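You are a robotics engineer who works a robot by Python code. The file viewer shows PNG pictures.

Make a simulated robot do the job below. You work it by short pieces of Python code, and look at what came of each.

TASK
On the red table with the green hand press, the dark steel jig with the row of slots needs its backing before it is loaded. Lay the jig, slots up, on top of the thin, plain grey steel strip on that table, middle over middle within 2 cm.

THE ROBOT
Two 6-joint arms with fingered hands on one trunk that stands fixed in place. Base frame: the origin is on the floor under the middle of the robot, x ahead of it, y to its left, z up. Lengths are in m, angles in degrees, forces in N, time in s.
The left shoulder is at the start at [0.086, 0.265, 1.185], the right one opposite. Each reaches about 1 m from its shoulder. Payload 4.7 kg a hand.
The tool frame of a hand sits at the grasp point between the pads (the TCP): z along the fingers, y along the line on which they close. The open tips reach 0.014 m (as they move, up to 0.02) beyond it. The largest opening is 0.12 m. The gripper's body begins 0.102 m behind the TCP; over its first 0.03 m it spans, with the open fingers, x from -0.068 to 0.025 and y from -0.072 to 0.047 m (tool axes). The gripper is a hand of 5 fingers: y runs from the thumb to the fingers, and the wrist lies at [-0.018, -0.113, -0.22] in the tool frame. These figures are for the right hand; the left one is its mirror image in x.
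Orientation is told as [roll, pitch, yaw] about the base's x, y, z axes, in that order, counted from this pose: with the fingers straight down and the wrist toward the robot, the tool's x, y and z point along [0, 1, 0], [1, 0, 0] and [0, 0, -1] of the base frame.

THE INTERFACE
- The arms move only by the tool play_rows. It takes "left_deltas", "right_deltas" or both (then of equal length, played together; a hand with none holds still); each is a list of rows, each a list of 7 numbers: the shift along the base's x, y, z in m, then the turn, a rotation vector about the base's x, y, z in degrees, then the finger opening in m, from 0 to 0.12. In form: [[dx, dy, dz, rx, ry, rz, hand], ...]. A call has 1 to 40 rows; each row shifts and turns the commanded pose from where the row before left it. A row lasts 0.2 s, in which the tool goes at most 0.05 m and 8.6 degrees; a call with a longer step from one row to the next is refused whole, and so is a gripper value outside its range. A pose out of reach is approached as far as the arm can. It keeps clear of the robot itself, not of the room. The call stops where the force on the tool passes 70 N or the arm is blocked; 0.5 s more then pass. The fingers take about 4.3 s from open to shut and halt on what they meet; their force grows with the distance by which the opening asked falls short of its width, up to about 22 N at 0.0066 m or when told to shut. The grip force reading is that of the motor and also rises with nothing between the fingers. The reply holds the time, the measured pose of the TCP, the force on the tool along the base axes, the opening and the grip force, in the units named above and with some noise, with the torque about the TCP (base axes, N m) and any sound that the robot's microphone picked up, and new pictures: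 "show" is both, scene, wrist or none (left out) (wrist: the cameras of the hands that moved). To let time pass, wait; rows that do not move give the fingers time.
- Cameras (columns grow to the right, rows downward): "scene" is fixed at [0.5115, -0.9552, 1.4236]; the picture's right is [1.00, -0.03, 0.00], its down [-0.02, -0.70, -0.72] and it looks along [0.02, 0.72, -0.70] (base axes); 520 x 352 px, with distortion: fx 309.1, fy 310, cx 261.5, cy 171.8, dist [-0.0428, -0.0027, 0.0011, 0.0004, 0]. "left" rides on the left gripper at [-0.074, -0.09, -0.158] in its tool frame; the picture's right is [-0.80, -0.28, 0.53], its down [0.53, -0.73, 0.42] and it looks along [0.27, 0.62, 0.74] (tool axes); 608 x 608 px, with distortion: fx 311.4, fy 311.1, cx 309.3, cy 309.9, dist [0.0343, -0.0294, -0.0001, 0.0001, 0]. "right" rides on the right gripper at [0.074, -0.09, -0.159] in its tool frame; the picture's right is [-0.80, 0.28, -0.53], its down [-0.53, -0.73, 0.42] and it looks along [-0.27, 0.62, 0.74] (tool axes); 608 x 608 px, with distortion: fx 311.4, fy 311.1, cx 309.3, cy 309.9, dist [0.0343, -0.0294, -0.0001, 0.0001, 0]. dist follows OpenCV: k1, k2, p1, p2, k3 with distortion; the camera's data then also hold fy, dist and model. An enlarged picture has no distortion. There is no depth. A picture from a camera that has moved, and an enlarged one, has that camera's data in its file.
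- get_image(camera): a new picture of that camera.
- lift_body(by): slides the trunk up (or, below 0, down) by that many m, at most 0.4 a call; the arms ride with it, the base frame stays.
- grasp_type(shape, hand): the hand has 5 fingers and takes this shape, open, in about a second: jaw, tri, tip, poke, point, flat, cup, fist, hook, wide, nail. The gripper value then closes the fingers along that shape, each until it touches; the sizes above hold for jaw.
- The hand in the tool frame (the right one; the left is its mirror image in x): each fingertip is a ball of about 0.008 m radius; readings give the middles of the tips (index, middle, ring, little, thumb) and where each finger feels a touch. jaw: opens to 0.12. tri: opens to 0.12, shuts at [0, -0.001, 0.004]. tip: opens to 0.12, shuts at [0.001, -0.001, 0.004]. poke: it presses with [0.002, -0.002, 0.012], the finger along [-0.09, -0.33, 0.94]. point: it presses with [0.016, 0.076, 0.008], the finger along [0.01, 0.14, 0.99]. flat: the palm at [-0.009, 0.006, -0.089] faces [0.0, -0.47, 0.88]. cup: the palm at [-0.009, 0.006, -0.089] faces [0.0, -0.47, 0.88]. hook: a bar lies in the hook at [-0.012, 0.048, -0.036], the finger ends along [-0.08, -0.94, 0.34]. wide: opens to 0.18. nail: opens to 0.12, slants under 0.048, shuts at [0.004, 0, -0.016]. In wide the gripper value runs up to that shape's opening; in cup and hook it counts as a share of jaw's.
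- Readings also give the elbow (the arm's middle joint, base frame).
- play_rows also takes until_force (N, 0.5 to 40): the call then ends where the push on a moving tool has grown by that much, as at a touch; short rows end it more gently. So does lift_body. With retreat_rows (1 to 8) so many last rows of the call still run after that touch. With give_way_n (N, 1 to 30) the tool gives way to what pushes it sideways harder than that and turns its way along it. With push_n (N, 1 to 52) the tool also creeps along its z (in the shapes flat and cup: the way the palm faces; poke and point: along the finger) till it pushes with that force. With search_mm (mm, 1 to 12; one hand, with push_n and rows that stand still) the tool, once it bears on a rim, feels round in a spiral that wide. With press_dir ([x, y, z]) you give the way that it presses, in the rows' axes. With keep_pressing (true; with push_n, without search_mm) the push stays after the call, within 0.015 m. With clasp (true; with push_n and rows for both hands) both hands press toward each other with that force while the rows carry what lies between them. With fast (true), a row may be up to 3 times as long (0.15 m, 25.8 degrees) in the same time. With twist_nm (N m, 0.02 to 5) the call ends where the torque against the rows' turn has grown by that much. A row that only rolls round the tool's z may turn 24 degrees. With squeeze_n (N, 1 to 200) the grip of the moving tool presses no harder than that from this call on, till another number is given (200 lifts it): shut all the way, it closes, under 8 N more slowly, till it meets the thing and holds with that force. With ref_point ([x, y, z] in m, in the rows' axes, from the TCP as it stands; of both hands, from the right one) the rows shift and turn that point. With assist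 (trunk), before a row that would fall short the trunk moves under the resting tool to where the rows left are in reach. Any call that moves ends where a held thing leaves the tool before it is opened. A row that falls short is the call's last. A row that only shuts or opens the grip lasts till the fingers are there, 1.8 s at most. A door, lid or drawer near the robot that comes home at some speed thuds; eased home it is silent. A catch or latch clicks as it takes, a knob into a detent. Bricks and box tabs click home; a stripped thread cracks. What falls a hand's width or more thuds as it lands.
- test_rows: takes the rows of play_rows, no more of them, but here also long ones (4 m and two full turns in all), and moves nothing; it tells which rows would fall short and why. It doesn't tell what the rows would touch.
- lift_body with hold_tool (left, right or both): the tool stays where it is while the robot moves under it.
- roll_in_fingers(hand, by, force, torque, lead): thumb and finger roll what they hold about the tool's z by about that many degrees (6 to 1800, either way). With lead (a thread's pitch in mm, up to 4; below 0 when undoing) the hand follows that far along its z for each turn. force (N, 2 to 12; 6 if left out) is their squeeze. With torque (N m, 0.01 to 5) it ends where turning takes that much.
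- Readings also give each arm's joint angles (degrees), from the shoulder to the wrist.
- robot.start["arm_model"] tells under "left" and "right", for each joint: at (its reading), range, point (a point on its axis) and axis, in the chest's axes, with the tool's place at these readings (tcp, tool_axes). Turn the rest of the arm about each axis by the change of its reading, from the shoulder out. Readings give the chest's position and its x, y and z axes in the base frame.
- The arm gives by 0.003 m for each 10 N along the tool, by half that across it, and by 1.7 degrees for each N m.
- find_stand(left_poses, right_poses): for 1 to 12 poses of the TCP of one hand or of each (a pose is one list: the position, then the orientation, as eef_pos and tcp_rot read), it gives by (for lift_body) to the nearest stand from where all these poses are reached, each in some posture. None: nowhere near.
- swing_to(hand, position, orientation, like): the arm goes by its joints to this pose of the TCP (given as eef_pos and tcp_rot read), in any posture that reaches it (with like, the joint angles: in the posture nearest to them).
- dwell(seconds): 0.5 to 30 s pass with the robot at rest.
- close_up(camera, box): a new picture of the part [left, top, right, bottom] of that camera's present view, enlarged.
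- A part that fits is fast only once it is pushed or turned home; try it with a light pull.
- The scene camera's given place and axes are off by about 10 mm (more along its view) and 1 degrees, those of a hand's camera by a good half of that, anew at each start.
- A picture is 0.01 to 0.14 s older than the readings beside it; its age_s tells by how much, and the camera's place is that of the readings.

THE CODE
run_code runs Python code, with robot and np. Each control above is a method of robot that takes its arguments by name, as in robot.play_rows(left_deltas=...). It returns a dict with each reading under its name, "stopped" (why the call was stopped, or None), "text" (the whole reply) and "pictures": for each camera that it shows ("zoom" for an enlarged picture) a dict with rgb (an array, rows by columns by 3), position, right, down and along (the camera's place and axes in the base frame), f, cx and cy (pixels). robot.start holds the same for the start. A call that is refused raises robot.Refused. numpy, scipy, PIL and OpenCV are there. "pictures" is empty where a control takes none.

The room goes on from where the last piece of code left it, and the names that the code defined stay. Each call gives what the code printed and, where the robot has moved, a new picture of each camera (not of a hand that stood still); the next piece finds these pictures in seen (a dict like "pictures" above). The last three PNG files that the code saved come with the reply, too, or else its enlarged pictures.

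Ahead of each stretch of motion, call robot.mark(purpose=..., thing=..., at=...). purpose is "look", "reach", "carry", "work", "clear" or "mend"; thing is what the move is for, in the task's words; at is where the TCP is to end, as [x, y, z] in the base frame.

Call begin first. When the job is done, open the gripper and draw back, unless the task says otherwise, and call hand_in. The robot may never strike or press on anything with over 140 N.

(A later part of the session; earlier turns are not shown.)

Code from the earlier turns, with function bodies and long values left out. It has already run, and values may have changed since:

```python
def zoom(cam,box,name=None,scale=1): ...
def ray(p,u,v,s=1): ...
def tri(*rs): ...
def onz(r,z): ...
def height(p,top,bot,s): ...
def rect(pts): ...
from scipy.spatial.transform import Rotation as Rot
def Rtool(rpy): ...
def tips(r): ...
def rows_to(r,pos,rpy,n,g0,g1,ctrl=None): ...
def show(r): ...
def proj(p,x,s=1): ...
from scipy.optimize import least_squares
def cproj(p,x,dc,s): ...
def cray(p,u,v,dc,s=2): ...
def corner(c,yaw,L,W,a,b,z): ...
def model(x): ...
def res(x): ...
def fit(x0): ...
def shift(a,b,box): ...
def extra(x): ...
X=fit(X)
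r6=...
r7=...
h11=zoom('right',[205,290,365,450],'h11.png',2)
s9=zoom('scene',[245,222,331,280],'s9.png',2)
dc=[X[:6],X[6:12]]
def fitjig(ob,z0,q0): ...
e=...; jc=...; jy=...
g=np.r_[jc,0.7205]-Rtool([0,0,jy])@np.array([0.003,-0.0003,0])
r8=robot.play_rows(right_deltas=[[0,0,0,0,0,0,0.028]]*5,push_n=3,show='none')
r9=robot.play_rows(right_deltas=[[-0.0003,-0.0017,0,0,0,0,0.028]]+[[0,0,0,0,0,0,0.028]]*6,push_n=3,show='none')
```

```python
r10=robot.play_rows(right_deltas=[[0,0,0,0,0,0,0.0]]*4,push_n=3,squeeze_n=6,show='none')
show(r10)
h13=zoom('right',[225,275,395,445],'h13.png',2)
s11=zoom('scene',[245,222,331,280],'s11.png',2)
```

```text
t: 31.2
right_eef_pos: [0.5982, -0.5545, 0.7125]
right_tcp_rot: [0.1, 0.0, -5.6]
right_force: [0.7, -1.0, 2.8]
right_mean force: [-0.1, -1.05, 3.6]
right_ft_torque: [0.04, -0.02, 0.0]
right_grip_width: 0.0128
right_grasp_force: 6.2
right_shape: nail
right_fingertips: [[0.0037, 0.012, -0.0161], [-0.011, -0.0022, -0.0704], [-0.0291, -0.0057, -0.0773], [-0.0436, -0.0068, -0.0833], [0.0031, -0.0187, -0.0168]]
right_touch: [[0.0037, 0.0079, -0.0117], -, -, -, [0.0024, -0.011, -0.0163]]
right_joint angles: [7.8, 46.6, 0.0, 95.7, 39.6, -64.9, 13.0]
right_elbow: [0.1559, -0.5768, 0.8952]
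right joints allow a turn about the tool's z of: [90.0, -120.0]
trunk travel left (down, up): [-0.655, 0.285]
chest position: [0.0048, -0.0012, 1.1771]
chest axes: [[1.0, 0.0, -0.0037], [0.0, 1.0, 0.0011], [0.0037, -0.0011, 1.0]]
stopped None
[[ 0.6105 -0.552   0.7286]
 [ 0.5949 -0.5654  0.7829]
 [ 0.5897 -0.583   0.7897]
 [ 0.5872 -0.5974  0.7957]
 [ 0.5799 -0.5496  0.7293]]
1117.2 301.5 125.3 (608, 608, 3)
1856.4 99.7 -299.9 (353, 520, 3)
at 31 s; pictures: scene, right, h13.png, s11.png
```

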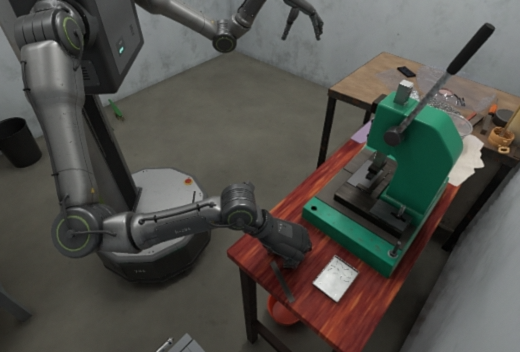

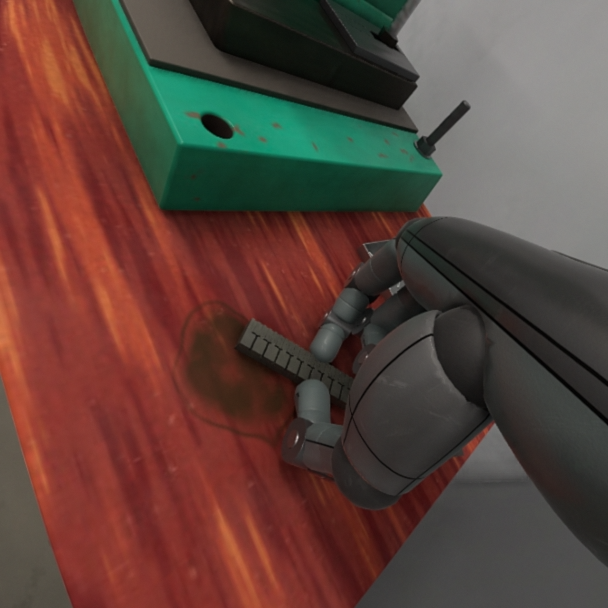

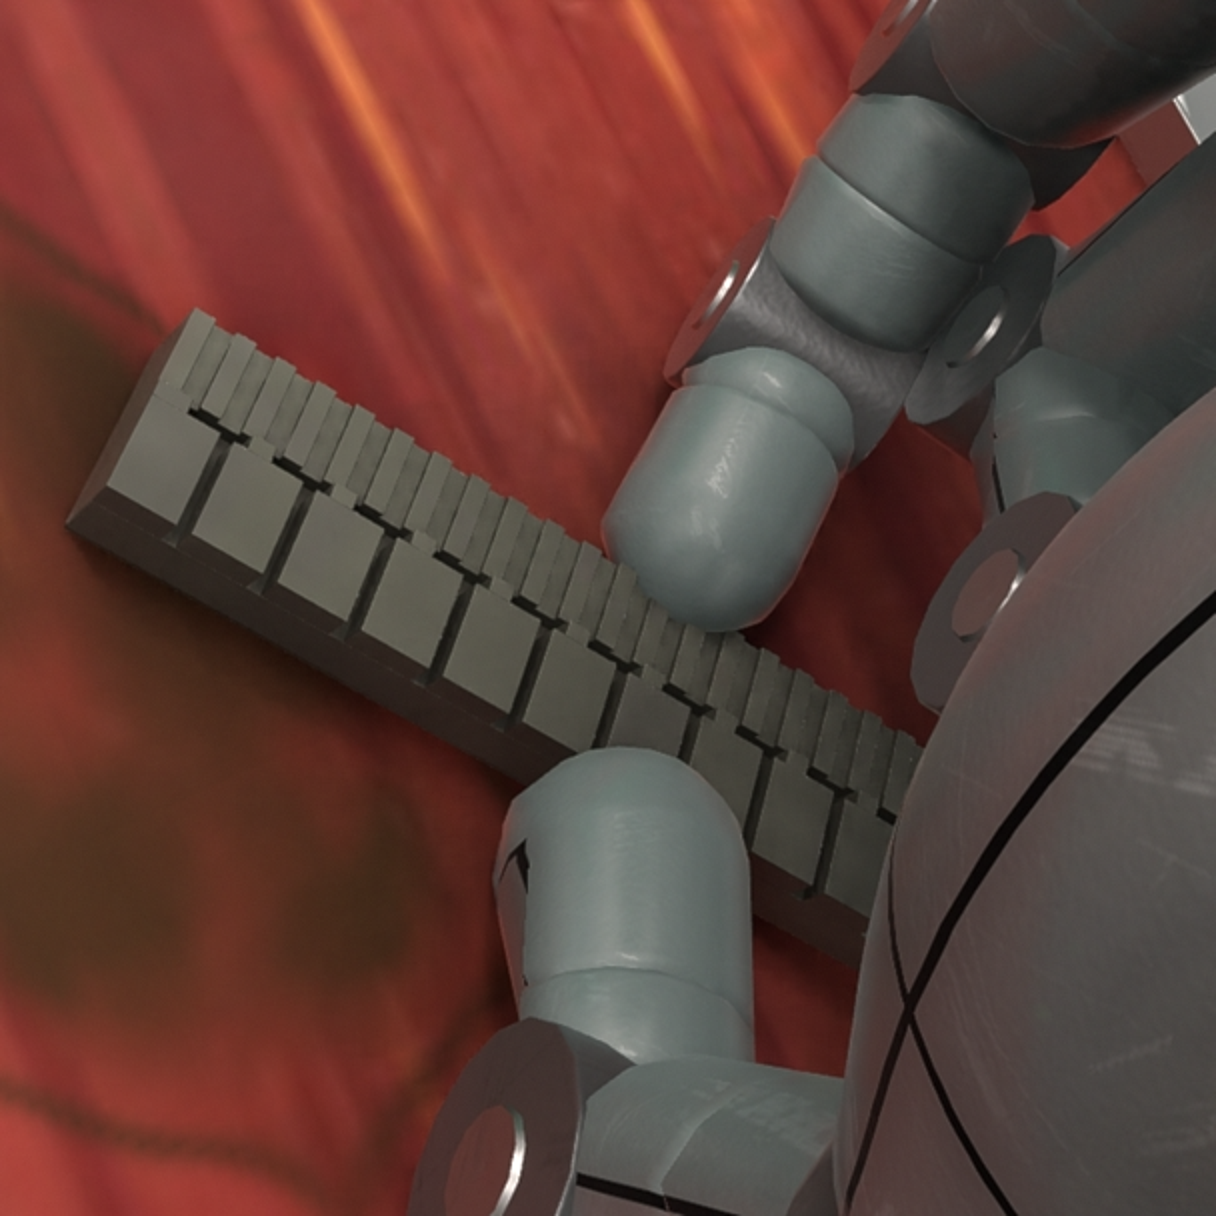

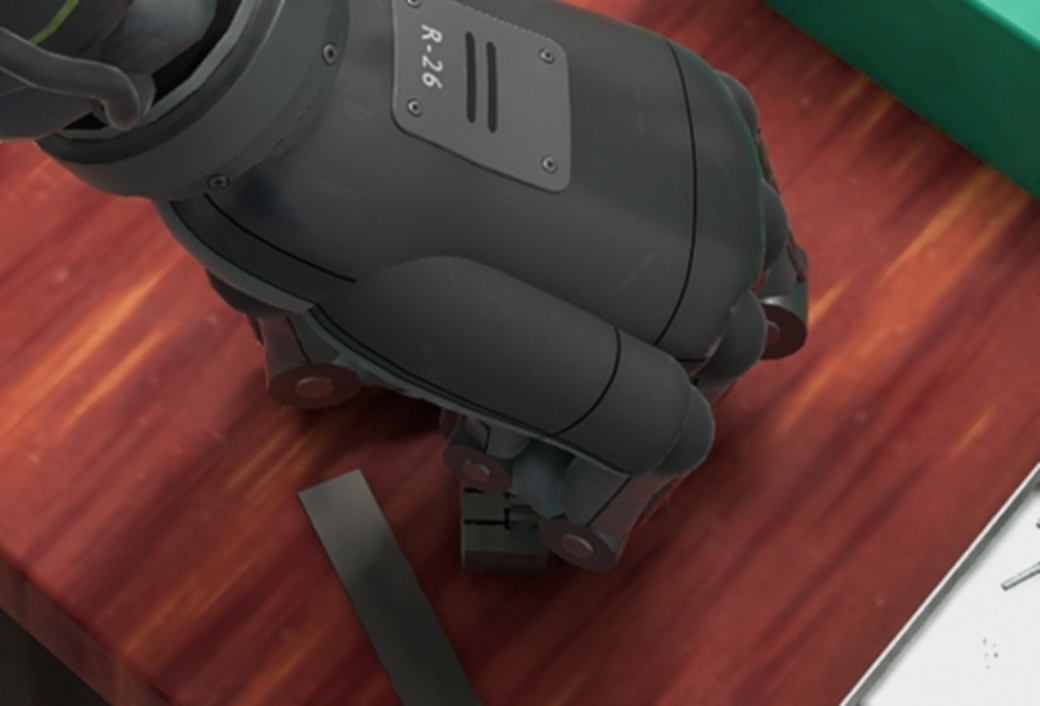

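```python
robot.mark(purpose='carry',thing='dark steel jig',at=[0.581,-0.630,0.714])
r11=robot.play_rows(right_deltas=[[0,0,d,0,0,0,0.0] for d in (0.004,0.007,0.008,0.005)],show='none')
show(r11)
h14=zoom('right',[225,275,395,445],'h14.png',2)
s12=zoom('scene',[245,222,331,280],'s12.png',2)
```

```text
t: 32.6
right_eef_pos: [0.5988, -0.5549, 0.736]
right_tcp_rot: [0.0, 0.1, -5.6]
right_force: [0.2, -0.5, -1.0]
right_ft_torque: [0.02, -0.04, 0.01]
right_grip_width: 0.011
right_grasp_force: 6.2
right_shape: nail
right_fingertips: [[0.003, 0.0117, -0.0149], [-0.011, -0.0022, -0.0704], [-0.0293, -0.0045, -0.0776], [-0.044, -0.0071, -0.0842], [0.0034, -0.0174, -0.0174]]
right_touch: [[-0.0007, 0.0045, -0.0074], -, -, -, [-0.0004, -0.0114, -0.0082]]
right_joint angles: [8.4, 48.7, 0.0, 97.9, 40.9, -67.1, 14.9]
right_elbow: [0.1572, -0.5833, 0.907]
right joints allow a turn about the tool's z of: [90.0, -120.0]
trunk travel left (down, up): [-0.655, 0.285]
chest position: [0.0052, -0.0014, 1.1771]
chest axes: [[1.0, 0.0, -0.0041], [0.0, 1.0, 0.0013], [0.0041, -0.0013, 1.0]]
stopped None
[[ 0.6108 -0.5531  0.7509]
 [ 0.5957 -0.5656  0.8064]
 [ 0.5916 -0.5836  0.8136]
 [ 0.5876 -0.598   0.8202]
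 [ 0.5818 -0.5498  0.7534]]
1117.2 301.5 125.3 (608, 608, 3)
1856.4 99.7 -299.9 (353, 520, 3)
at 33 s; pictures: scene, right, h14.png, s12.png
```

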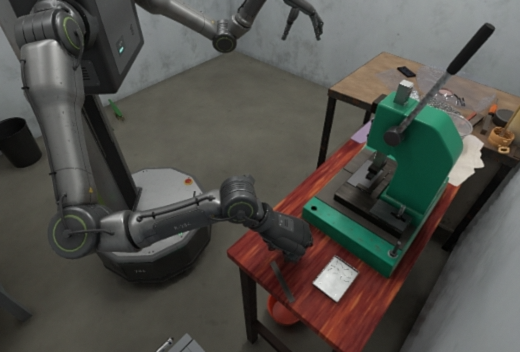

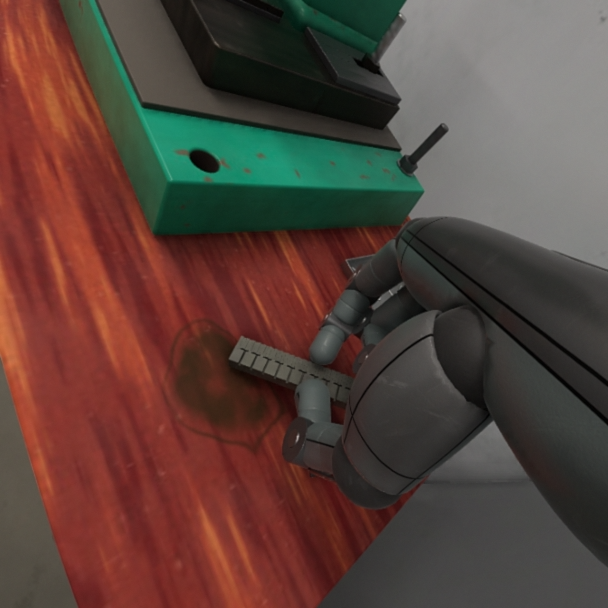

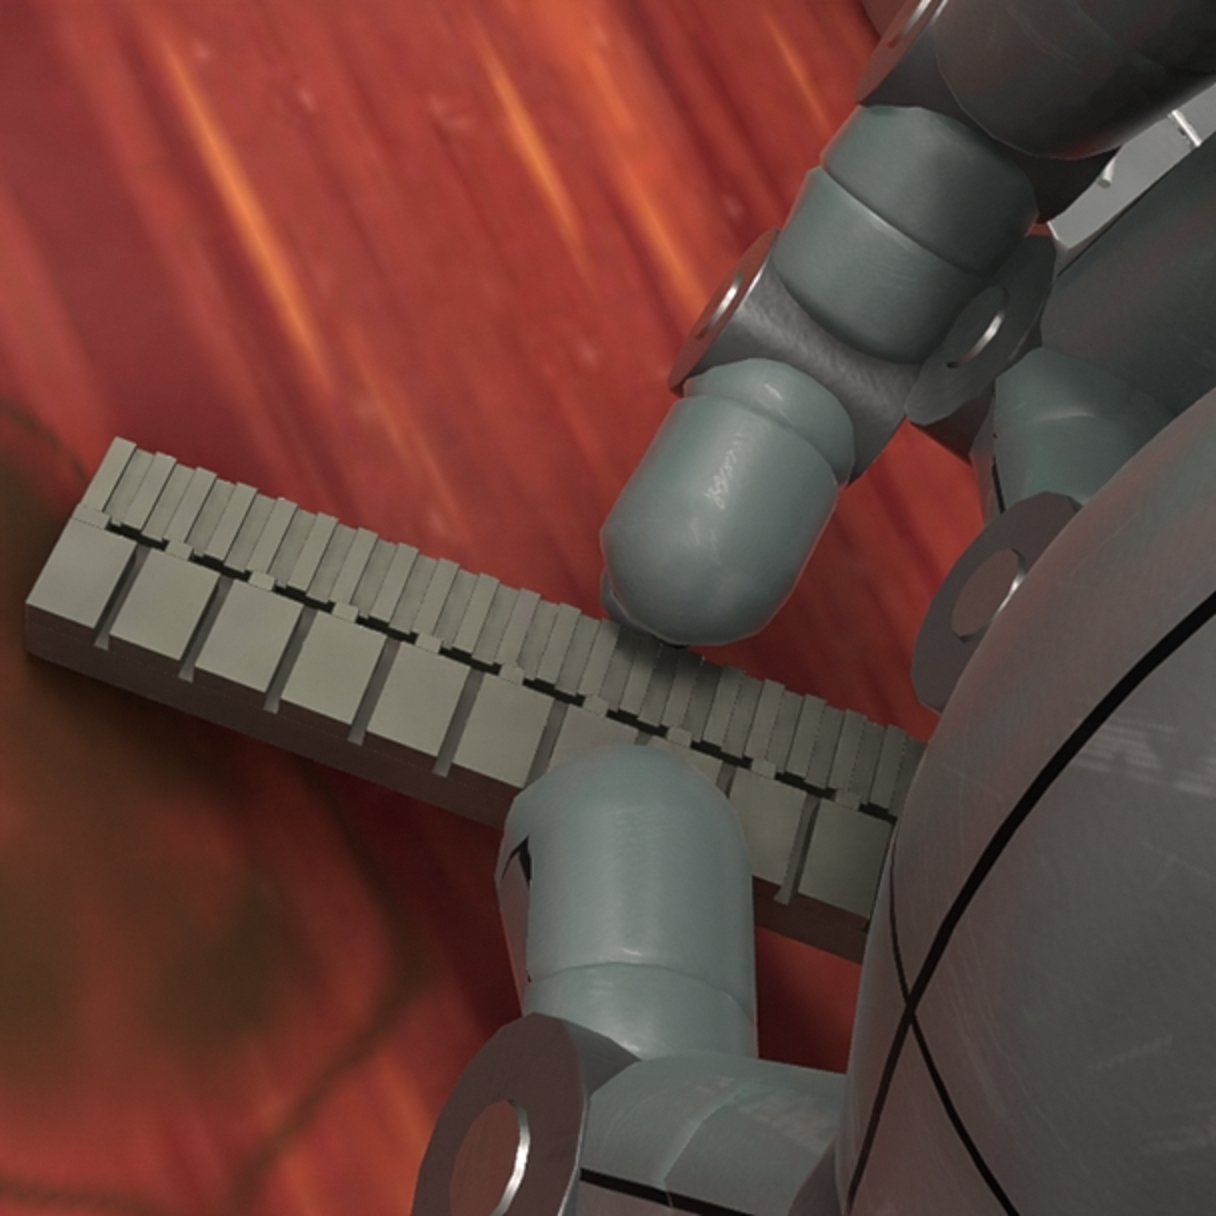

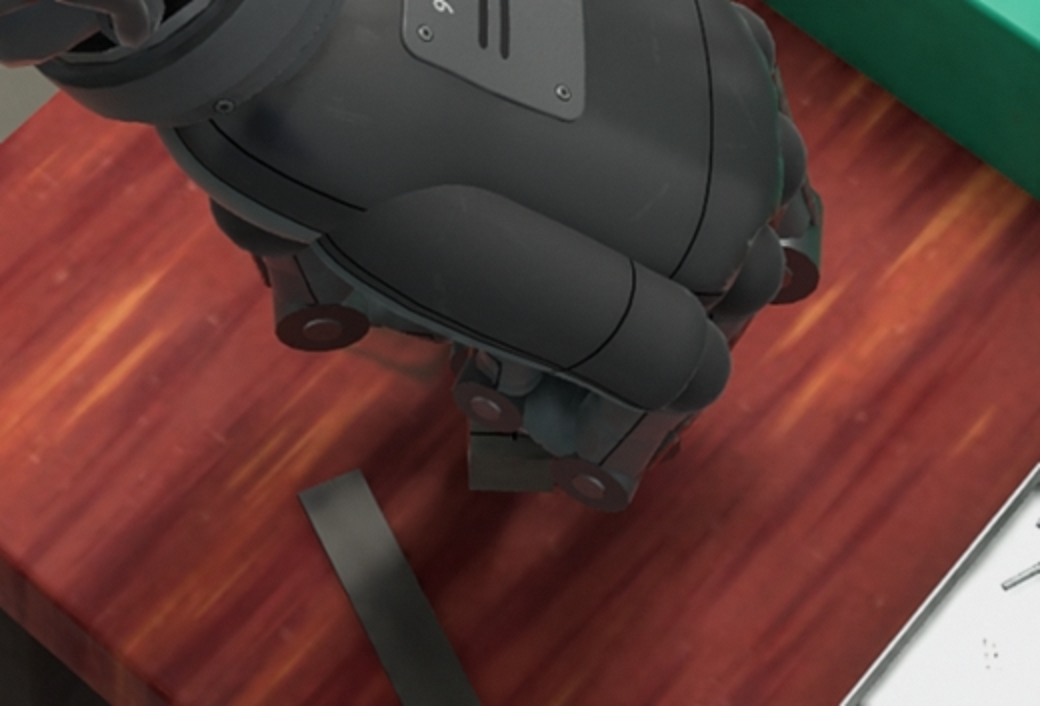

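```python
L,W,H=X[16],X[17],X[18]
def jpt(q,loc):
    # q: centre xyz, rotvec ; loc: (across, along, up) from the centre
    return q[:3]+Rot.from_rotvec(q[3:6]).as_matrix()@np.array(loc)
# slot places along the jig from the flat view h11
qflat=np.r_[jc,X[12]+H/2,0,0,np.radians(jy)]
def loc_of(q,x): return Rot.from_rotvec(q[3:6]).as_matrix().T@(x-q[:3])
for uv in [(143,529),(213,567),(294,609),(372,651),(449,691),(523,731),(597,771),(668,809),(1011,996)]:
    print(loc_of(qflat,onz(cray(h11,*uv,dc[1]),X[12]+H)))
h15=zoom('right',[265,325,366,426],'h15.png',2)
s13=zoom('scene',[262,240,314,275],'s13.png',2)
```

```text
[-0.0084  0.0457  0.0042]
[-0.0084  0.0397  0.0042]
[-0.0082  0.0327  0.0042]
[-0.0082  0.0257  0.0042]
[-0.0081  0.0187  0.0042]
[-0.0081  0.0118  0.0042]
[-0.0081  0.0047  0.0042]
[-0.008  -0.0022  0.0042]
[-0.0081 -0.0378  0.0042]
1877.3 266.6 -90.4 (608, 608, 3)
3078.6 -5.3 -677.6 (353, 520, 3)
at 33 s; pictures: h15.png, s13.png
```

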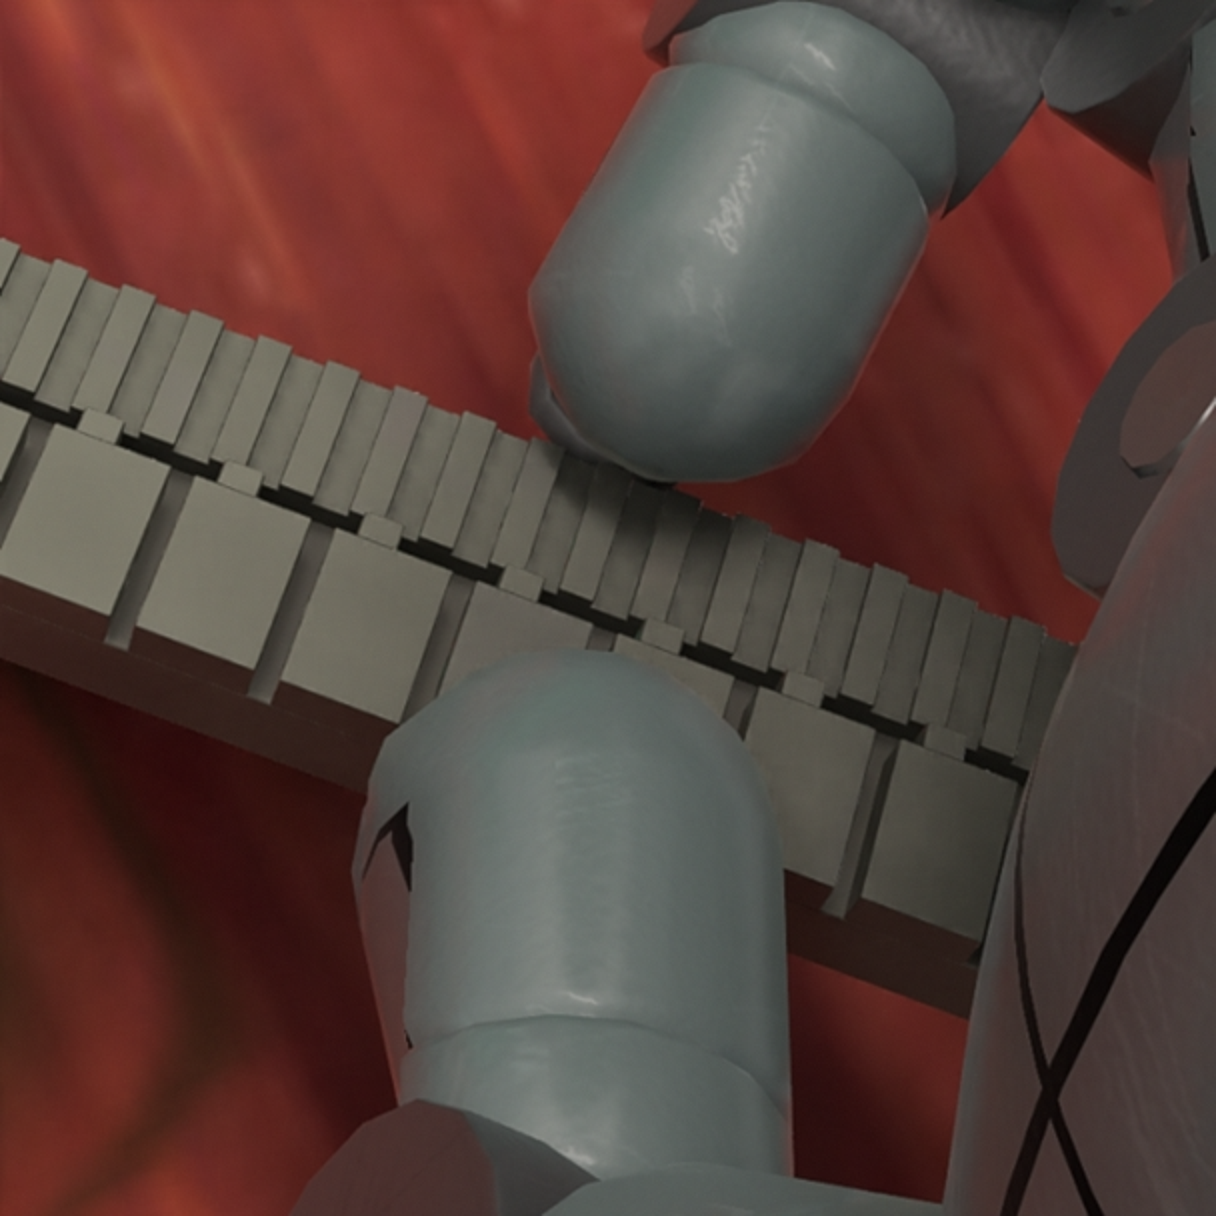

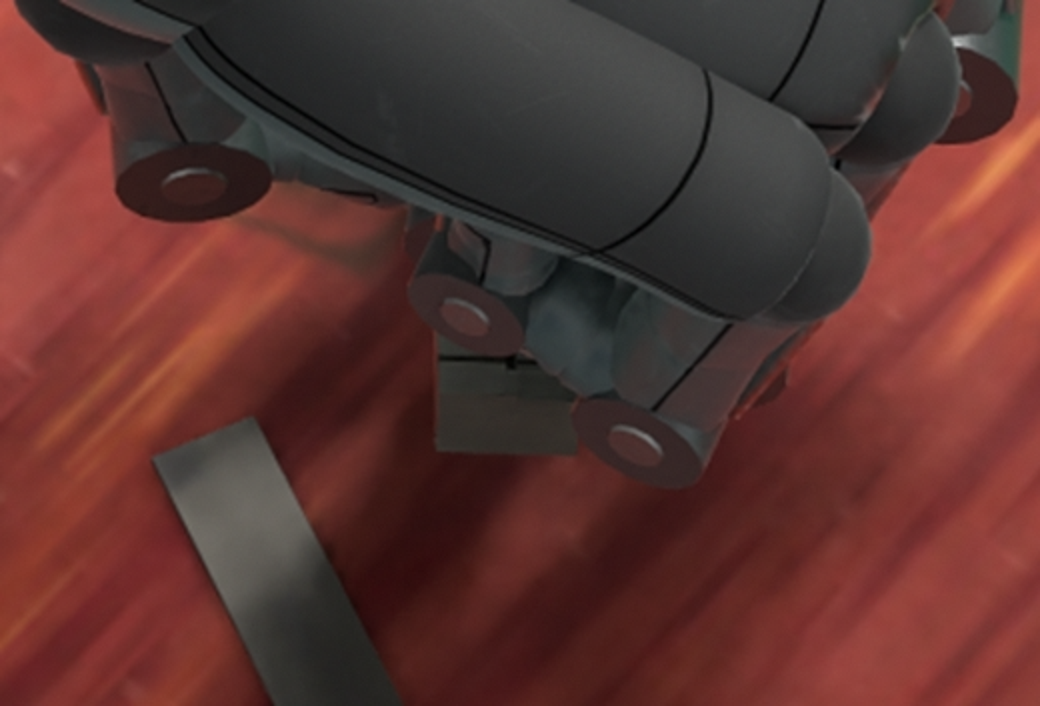

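```python
def fit6(ob,q0):
    f=least_squares(lambda q:np.concatenate([(cproj(p,jpt(q,loc),dc[c],2)-[u,v])/(2 if c==0 else 3) for p,c,loc,u,v in ob]),q0,x_scale=0.01)
    print('centre',f.x[:3],'yaw,tilt,roll',Rot.from_rotvec(f.x[3:]).as_euler('ZXY',degrees=True),'res',np.abs(f.fun).max())
    return f.x
sl=lambda i:(-W/2,0.0397-0.00703*i,H/2)
q=fit6([(h14,1,(-W/2,L/2,H/2),27,601),(h14,1,(W/2,L/2,H/2),118,436),(h14,1,(-W/2,L/2,-H/2),26,650),
(h14,1,sl(0),103,627),(h14,1,sl(1),188,657),(h14,1,sl(2),275,688),(h14,1,sl(3),361,720),(h14,1,sl(4),447,752),(h14,1,sl(8),795,883),
(s13,0,(-W/2,-L/2,-H/2),436,450),(s13,0,(W/2,-L/2,-H/2),577,454),(s13,0,(-W/2,-L/2,H/2),436,394)],qflat)
for a in(-1,1):
    for b in(-1,1): print(jpt(q,(a*W/2,b*L/2,-H/2)))
Rt=Rtool(r11['right_tcp_rot']);p_=np.array(r11['right_eef_pos'])
print(r11['right_touch'])
for c_ in ([-0.0007,0.0045,-0.0074],[-0.0004,-0.0114,-0.0082]): print('nail',loc_of(q,p_+Rt@c_))
for t_ in tips(r11)[[0,4]]: print('tip',loc_of(q,t_))
qg=fit6([(h13,1,(-W/2,L/2,H/2),105,484),(h13,1,(W/2,L/2,H/2),197,307),(h13,1,(-W/2,L/2,-H/2),65,523),
(h13,1,sl(0),183,528),(h13,1,sl(1),268,576),(h13,1,sl(2),353,622),(h13,1,sl(3),436,669),(h13,1,sl(4),518,713),
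(s11,0,(-W/2,-L/2,-H/2),462,569),(s11,0,(W/2,-L/2,-H/2),546,573)],qflat)
for t_ in tips(r10)[[0,4]]: print('tip at grip',loc_of(qg,t_))
```

```text
centre [ 0.597  -0.5512  0.7425] yaw,tilt,roll [ -5.3748 -18.8836   2.0774] res 3.6233439450230662
[ 0.5845 -0.5946  0.7536]
[ 0.5925 -0.5087  0.7241]
[ 0.6009 -0.5964  0.753 ]
[ 0.609  -0.5105  0.7235]
[[-0.0007, 0.0045, -0.0074], None, None, None, [-0.0004, -0.0114, -0.0082]]
nail [ 0.0066 -0.0043 -0.0003]
nail [-0.0093 -0.0042  0.    ]
tip [ 0.0136 -0.0032  0.0082]
tip [-0.0156 -0.0036  0.0097]
centre [ 0.5967 -0.5502  0.7249] yaw,tilt,roll [-4.4522  0.3134  1.0495] res 1.6842587580875374
tip at grip [ 0.0138 -0.0007  0.004 ]
tip at grip [-0.0169 -0.0007  0.0041]
at 33 s; pictures: none, as the robot has not moved
```

```python
robot.mark(purpose='carry',thing='dark steel jig',at=[0.5817,-0.6294,0.718])
r12=robot.play_rows(right_deltas=rows_to(r11,[0.590,-0.597,0.746],[0,0,9.5],10,0,0,ctrl=[[0.597,-0.563,0.746]]),show='none')
show(r12)
h16=zoom('right',[215,285,385,455],'h16.png',2)
s14=zoom('scene',[240,253,326,311],'s14.png',2)
```

```text
t: 34.9
right_eef_pos: [0.5901, -0.5978, 0.7463]
right_tcp_rot: [0.1, -0.1, 9.4]
right_force: [0.4, -0.9, -0.6]
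right_ft_torque: [0.0, 0.02, -0.01]
right_grip_width: 0.011
right_grasp_force: 5.9
right_shape: nail
right_fingertips: [[0.003, 0.0117, -0.0149], [-0.011, -0.0022, -0.0704], [-0.0293, -0.0045, -0.0776], [-0.044, -0.0071, -0.0842], [0.0034, -0.0174, -0.0174]]
right_touch: [[-0.0004, 0.005, -0.0082], -, -, -, [-0.0018, -0.012, -0.0077]]
right_joint angles: [7.8, 55.8, 0.0, 89.8, 61.0, -60.3, -8.3]
right_elbow: [0.1482, -0.6183, 0.9453]
right joints allow a turn about the tool's z of: [100.0, -100.0]
trunk travel left (down, up): [-0.655, 0.285]
chest position: [0.0051, -0.0017, 1.1771]
chest axes: [[1.0, 0.0, -0.004], [0.0, 1.0, 0.0016], [0.004, -0.0016, 1.0]]
stopped None
[[ 0.6011 -0.593   0.7612]
 [ 0.5896 -0.6092  0.8167]
 [ 0.5903 -0.6276  0.8238]
 [ 0.5902 -0.6425  0.8304]
 [ 0.5724 -0.5973  0.7637]]
1116.6 336.9 89.7 (608, 608, 3)
1849.9 130.0 -485.4 (353, 520, 3)
at 35 s; pictures: scene, right, h16.png, s14.png
```

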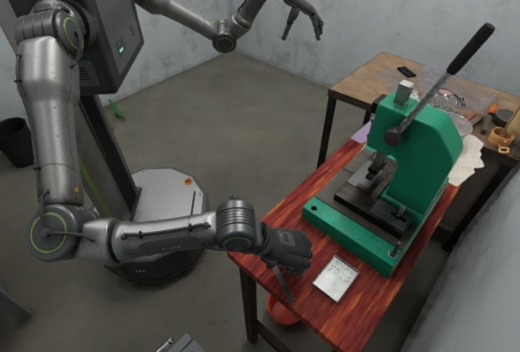

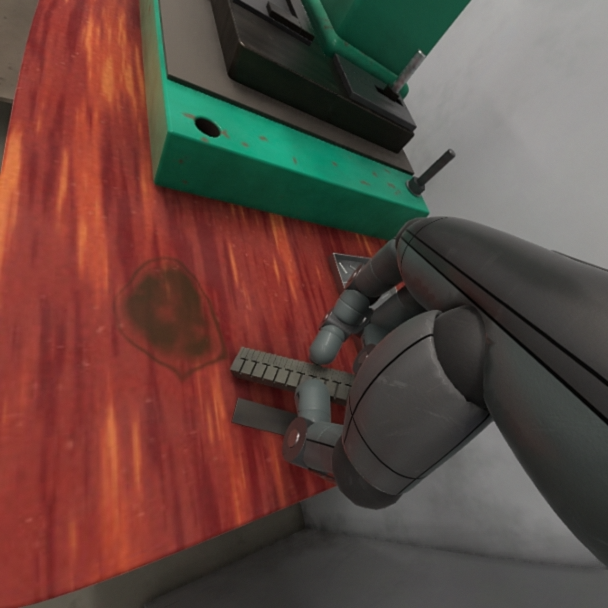

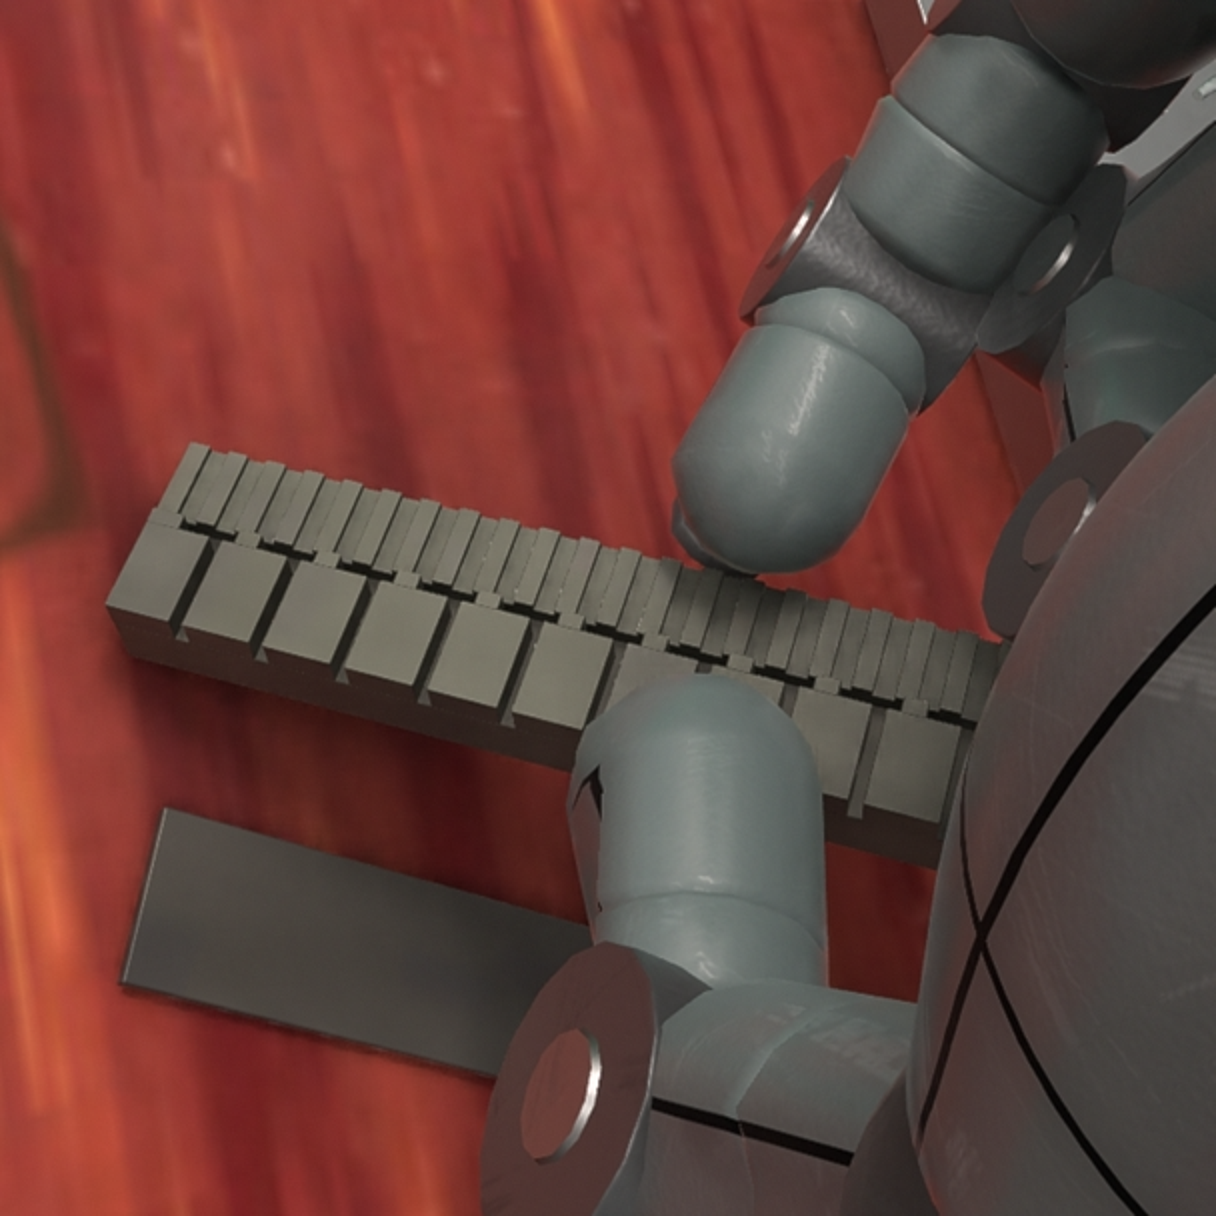

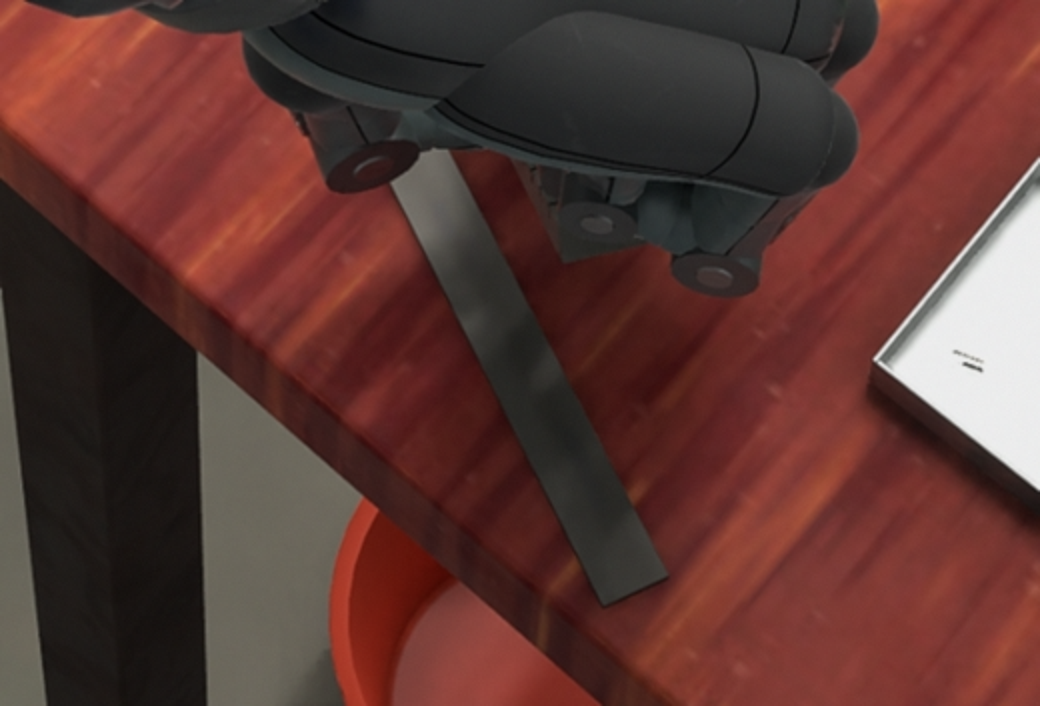

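```python
q2=fit6([(h16,1,(-W/2,L/2,H/2),107,603),(h16,1,(W/2,L/2,H/2),192,442),(h16,1,(-W/2,L/2,-H/2),129,657),
(h16,1,sl(0),176,624),(h16,1,sl(1),256,643),(h16,1,sl(2),339,665),(h16,1,sl(3),421,687),(h16,1,sl(4),505,707),(h16,1,sl(8),858,801),(h16,1,sl(9),946,824),
(s14,0,(-W/2,-L/2,-H/2),565,263)],q+[-0.01,-0.04,0.01,0,0,0.26])
for a in(-1,1):
    for b in(-1,1): print(jpt(q2,(a*W/2,b*L/2,-H/2)))
Rt=Rtool(r12['right_tcp_rot']);p_=np.array(r12['right_eef_pos'])
for c_ in r12['right_touch']:
    if c_: print('nail',loc_of(q2,p_+Rt@c_))
M=model(X)
print(onz(cray(h16,125,983,dc[1]),X[12]+0.001),M['sfl'],onz(cray(h16,167,809,dc[1]),X[12]+0.001),M['sfr'])
```

```text
centre [ 0.5876 -0.5957  0.7516] yaw,tilt,roll [  9.6976 -33.3333   0.9213] res 0.6505094040353848
[ 0.5861 -0.6368  0.7732]
[ 0.5733 -0.5617  0.7231]
[ 0.6025 -0.6342  0.773 ]
[ 0.5897 -0.5591  0.7229]
nail [ 0.0071 -0.0041  0.0009]
nail [-0.0099 -0.0049 -0.0005]
[ 0.5521 -0.5769  0.7226] [ 0.5518 -0.5774  0.7226] [ 0.5652 -0.5719  0.7226] [ 0.5648 -0.5723  0.7226]
at 35 s; pictures: none, as the robot has not moved
```

```python
sy=X[21]; ax=np.array([-np.sin(sy),np.cos(sy)]); wv=np.array([np.cos(sy),np.sin(sy)])
far=X[19:21]+ax*X[22]/2+np.array([0.0003,0.0004])
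def tcp_for(u,th,v=0,dz=0):
    t=np.radians(th)
    xy=far+ax*(u-(0.0501*np.cos(t)-0.0044*np.sin(t))+0.001)+wv*(v+0.0021)
    return np.r_[xy,0.7233+0.0501*np.sin(t)+0.0044*np.cos(t)-0.008+dz]
A=tcp_for(0.008,22); print(A,tcp_for(-0.01,0))
robot.mark(purpose='carry',thing='dark steel jig',at=[float(a) for a in tcp_for(-0.01,0)])
r13=robot.play_rows(right_deltas=rows_to(r12,A,[0,0,20.8],9,0,0),show='none')
show(r13)
h17=zoom('right',[215,285,385,455],'h17.png',2)
s15=zoom('scene',[240,253,326,311],'s15.png',2)
```

```text
[ 0.5734 -0.6071  0.7381] [ 0.5818 -0.6288  0.7197]
t: 36.8
right_eef_pos: [0.5726, -0.6063, 0.7365]
right_tcp_rot: [0.1, 0.2, 20.7]
right_force: [0.6, -0.6, -0.7]
right_ft_torque: [-0.03, -0.04, 0.01]
right_grip_width: 0.0109
right_grasp_force: 6.3
right_shape: nail
right_fingertips: [[0.0037, 0.0105, -0.015], [-0.011, -0.0022, -0.0704], [-0.0293, -0.0045, -0.0776], [-0.044, -0.0071, -0.0842], [0.0034, -0.0174, -0.0174]]
right_touch: [[-0.0009, 0.0055, -0.0078], -, -, -, [-0.0022, -0.0124, -0.0078]]
right_joint angles: [6.9, 57.4, 0.0, 85.6, 72.3, -60.2, -25.9]
right_elbow: [0.1449, -0.6262, 0.9545]
right joints allow a turn about the tool's z of: [120.0, -90.0]
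trunk travel left (down, up): [-0.655, 0.285]
chest position: [0.0051, -0.0018, 1.1771]
chest axes: [[1.0, 0.0, -0.004], [0.0, 1.0, 0.0016], [0.004, -0.0016, 1.0]]
stopped None
[[ 0.5812 -0.5991  0.7515]
 [ 0.5747 -0.6174  0.8069]
 [ 0.579  -0.6353  0.8141]
 [ 0.5818 -0.65    0.8206]
 [ 0.5552 -0.6093  0.754 ]]
1116.6 336.9 89.7 (608, 608, 3)
1849.9 130.0 -485.4 (353, 520, 3)
at 37 s; pictures: scene, right, h17.png, s15.png
```

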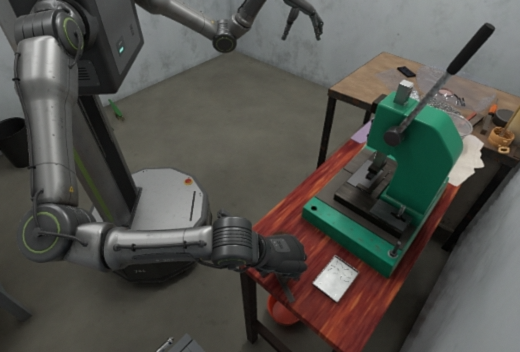

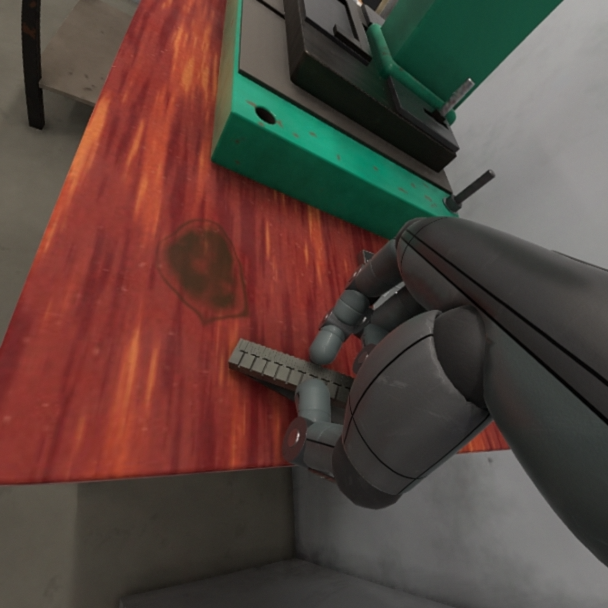

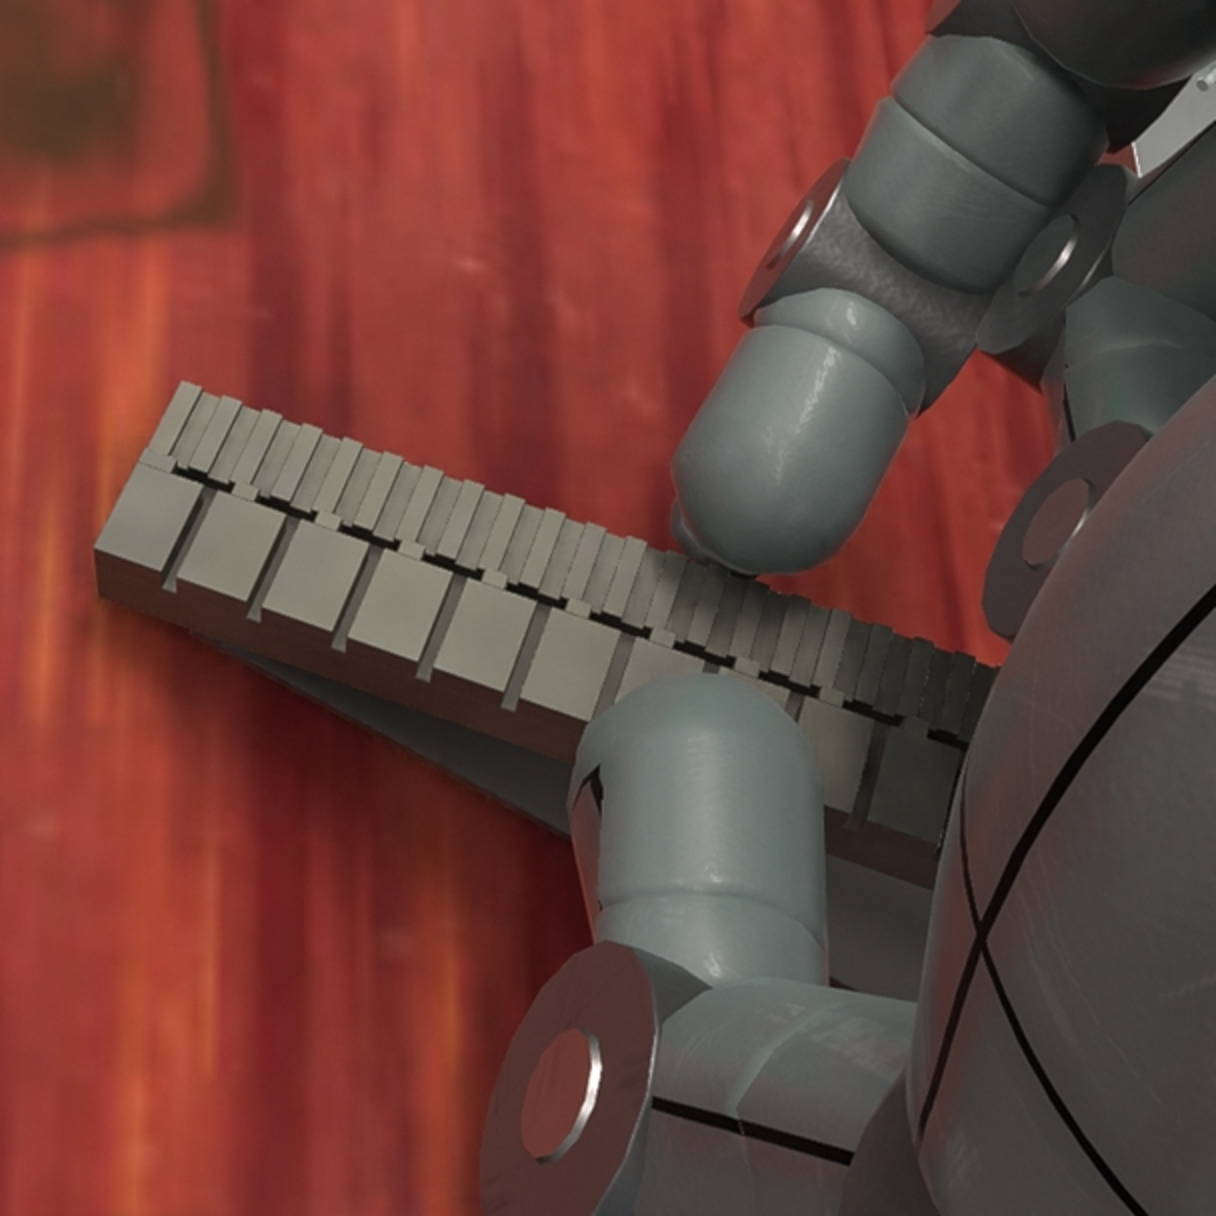

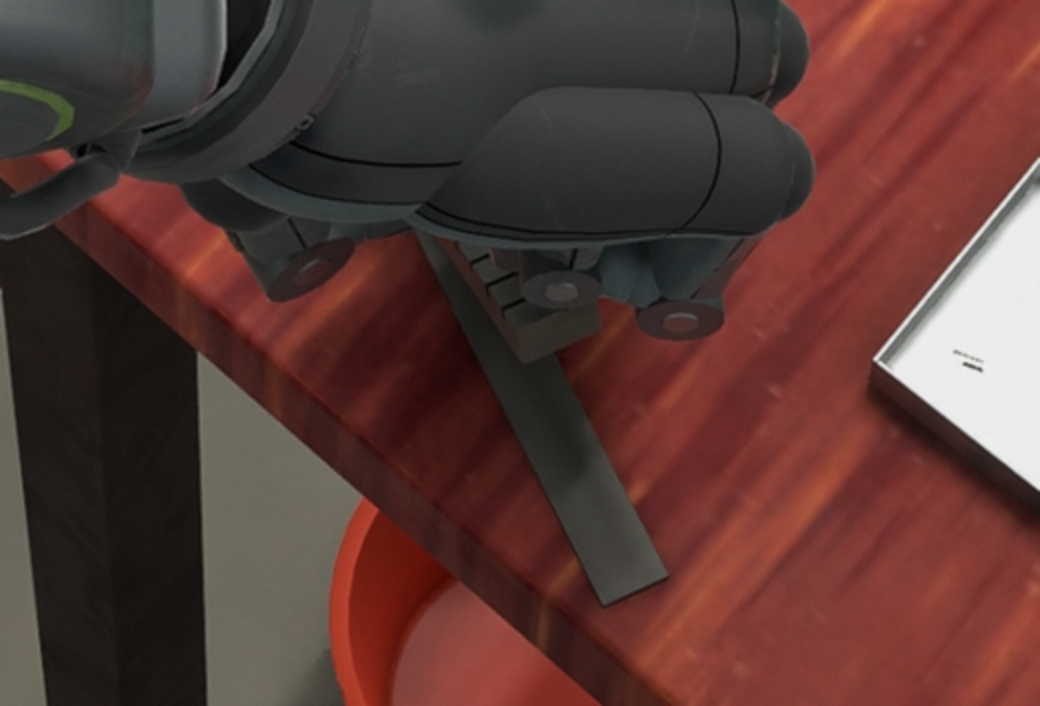

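```python
q3=fit6([(h17,1,(-W/2,L/2,H/2),94,546),(h17,1,(W/2,L/2,H/2),183,380),(h17,1,(-W/2,L/2,-H/2),98,596),
(h17,1,sl(0),170,571),(h17,1,sl(1),254,598),(h17,1,sl(2),341,628),(h17,1,sl(3),427,657),(h17,1,sl(4),513,686),(h17,1,sl(8),860,811),(h17,1,sl(9),944,843),
(s15,0,(-W/2,-L/2,-H/2),524,363),(s15,0,(W/2,-L/2,-H/2),602,330),(s15,0,(-W/2,-L/2,H/2),517,331)],q2+[-0.01,-0.01,-0.01,0,0,0.2])
def uv(p): d=p[:2]-X[19:21]; return np.array([d@ax,d@wv,p[2]])
for a in(-1,1):
    for b in(-1,1): print(a,b,uv(jpt(q3,(a*W/2,b*L/2,-H/2))))
print('strip left edge',[uv(onz(cray(h17,*p,dc[1]),X[12]+0.001)) for p in [(566,836),(400,750),(849,986)]])
Rt=Rtool(r13['right_tcp_rot']);p_=np.array(r13['right_eef_pos'])
for c_ in r13['right_touch']:
    if c_: print('nail',loc_of(q3,p_+Rt@c_))
```

```text
centre [ 0.5692 -0.6054  0.7439] yaw,tilt,roll [ 21.6494 -22.445    0.0996] res 2.0436666813984252
-1 -1 [-0.0207 -0.0087  0.7574]
-1 1 [ 0.0635 -0.0096  0.7226]
1 -1 [-0.0206  0.0078  0.7574]
1 1 [0.0637 0.007  0.7226]
strip left edge [array([ 0.018 , -0.0086,  0.7226]), array([ 0.0349, -0.0089,  0.7226]), array([-0.0131, -0.0082,  0.7226])]
nail [ 0.0084 -0.003  -0.0008]
nail [-0.0095 -0.0039 -0.0011]
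at 37 s; pictures: none, as the robot has not moved
```

```python
p0=np.array(r13['right_eef_pos'])
B=p0+np.r_[-0.023*ax,-0.015]; C=p0+np.r_[-0.010*ax,-0.012]
r14=robot.play_rows(right_deltas=rows_to(r13,B,[0,0.1,20.4],9,0,0,ctrl=[C]),show='none')
show(r14)
h18=zoom('right',[205,280,375,450],'h18.png',2)
s16=zoom('scene',[240,253,326,311],'s16.png',2)
```

```text
t: 39.2
right_eef_pos: [0.5813, -0.6287, 0.7226]
right_tcp_rot: [-0.4, 0.0, 20.7]
right_force: [-0.7, -0.5, 0.4]
right_ft_torque: [-0.02, -0.01, -0.03]
right_grip_width: 0.0085
right_grasp_force: 5.6
right_shape: nail
right_fingertips: [[0.0037, 0.0105, -0.015], [-0.011, -0.0022, -0.0704], [-0.0293, -0.0045, -0.0776], [-0.044, -0.0071, -0.0842], [0.003, -0.018, -0.0154]]
right_touch: [[-0.0009, 0.0044, -0.0077], -, -, -, [-0.0002, -0.0124, -0.0073]]
right_joint angles: [8.7, 56.3, 0.0, 79.4, 73.7, -59.3, -31.7]
right_elbow: [0.1557, -0.621, 0.9503]
right joints allow a turn about the tool's z of: [130.0, -90.0]
trunk travel left (down, up): [-0.655, 0.285]
chest position: [0.0052, -0.0018, 1.1771]
chest axes: [[1.0, 0.0, -0.0041], [0.0, 1.0, 0.0016], [0.0041, -0.0016, 1.0]]
stopped None
[[ 0.5898 -0.6214  0.7376]
 [ 0.583  -0.6393  0.7931]
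 [ 0.5873 -0.6572  0.8004]
 [ 0.59   -0.6718  0.8071]
 [ 0.5634 -0.6322  0.738 ]]
1117.2 372.7 107.3 (608, 608, 3)
1849.9 130.0 -485.4 (353, 520, 3)
at 39 s; pictures: scene, right, h18.png, s16.png
```

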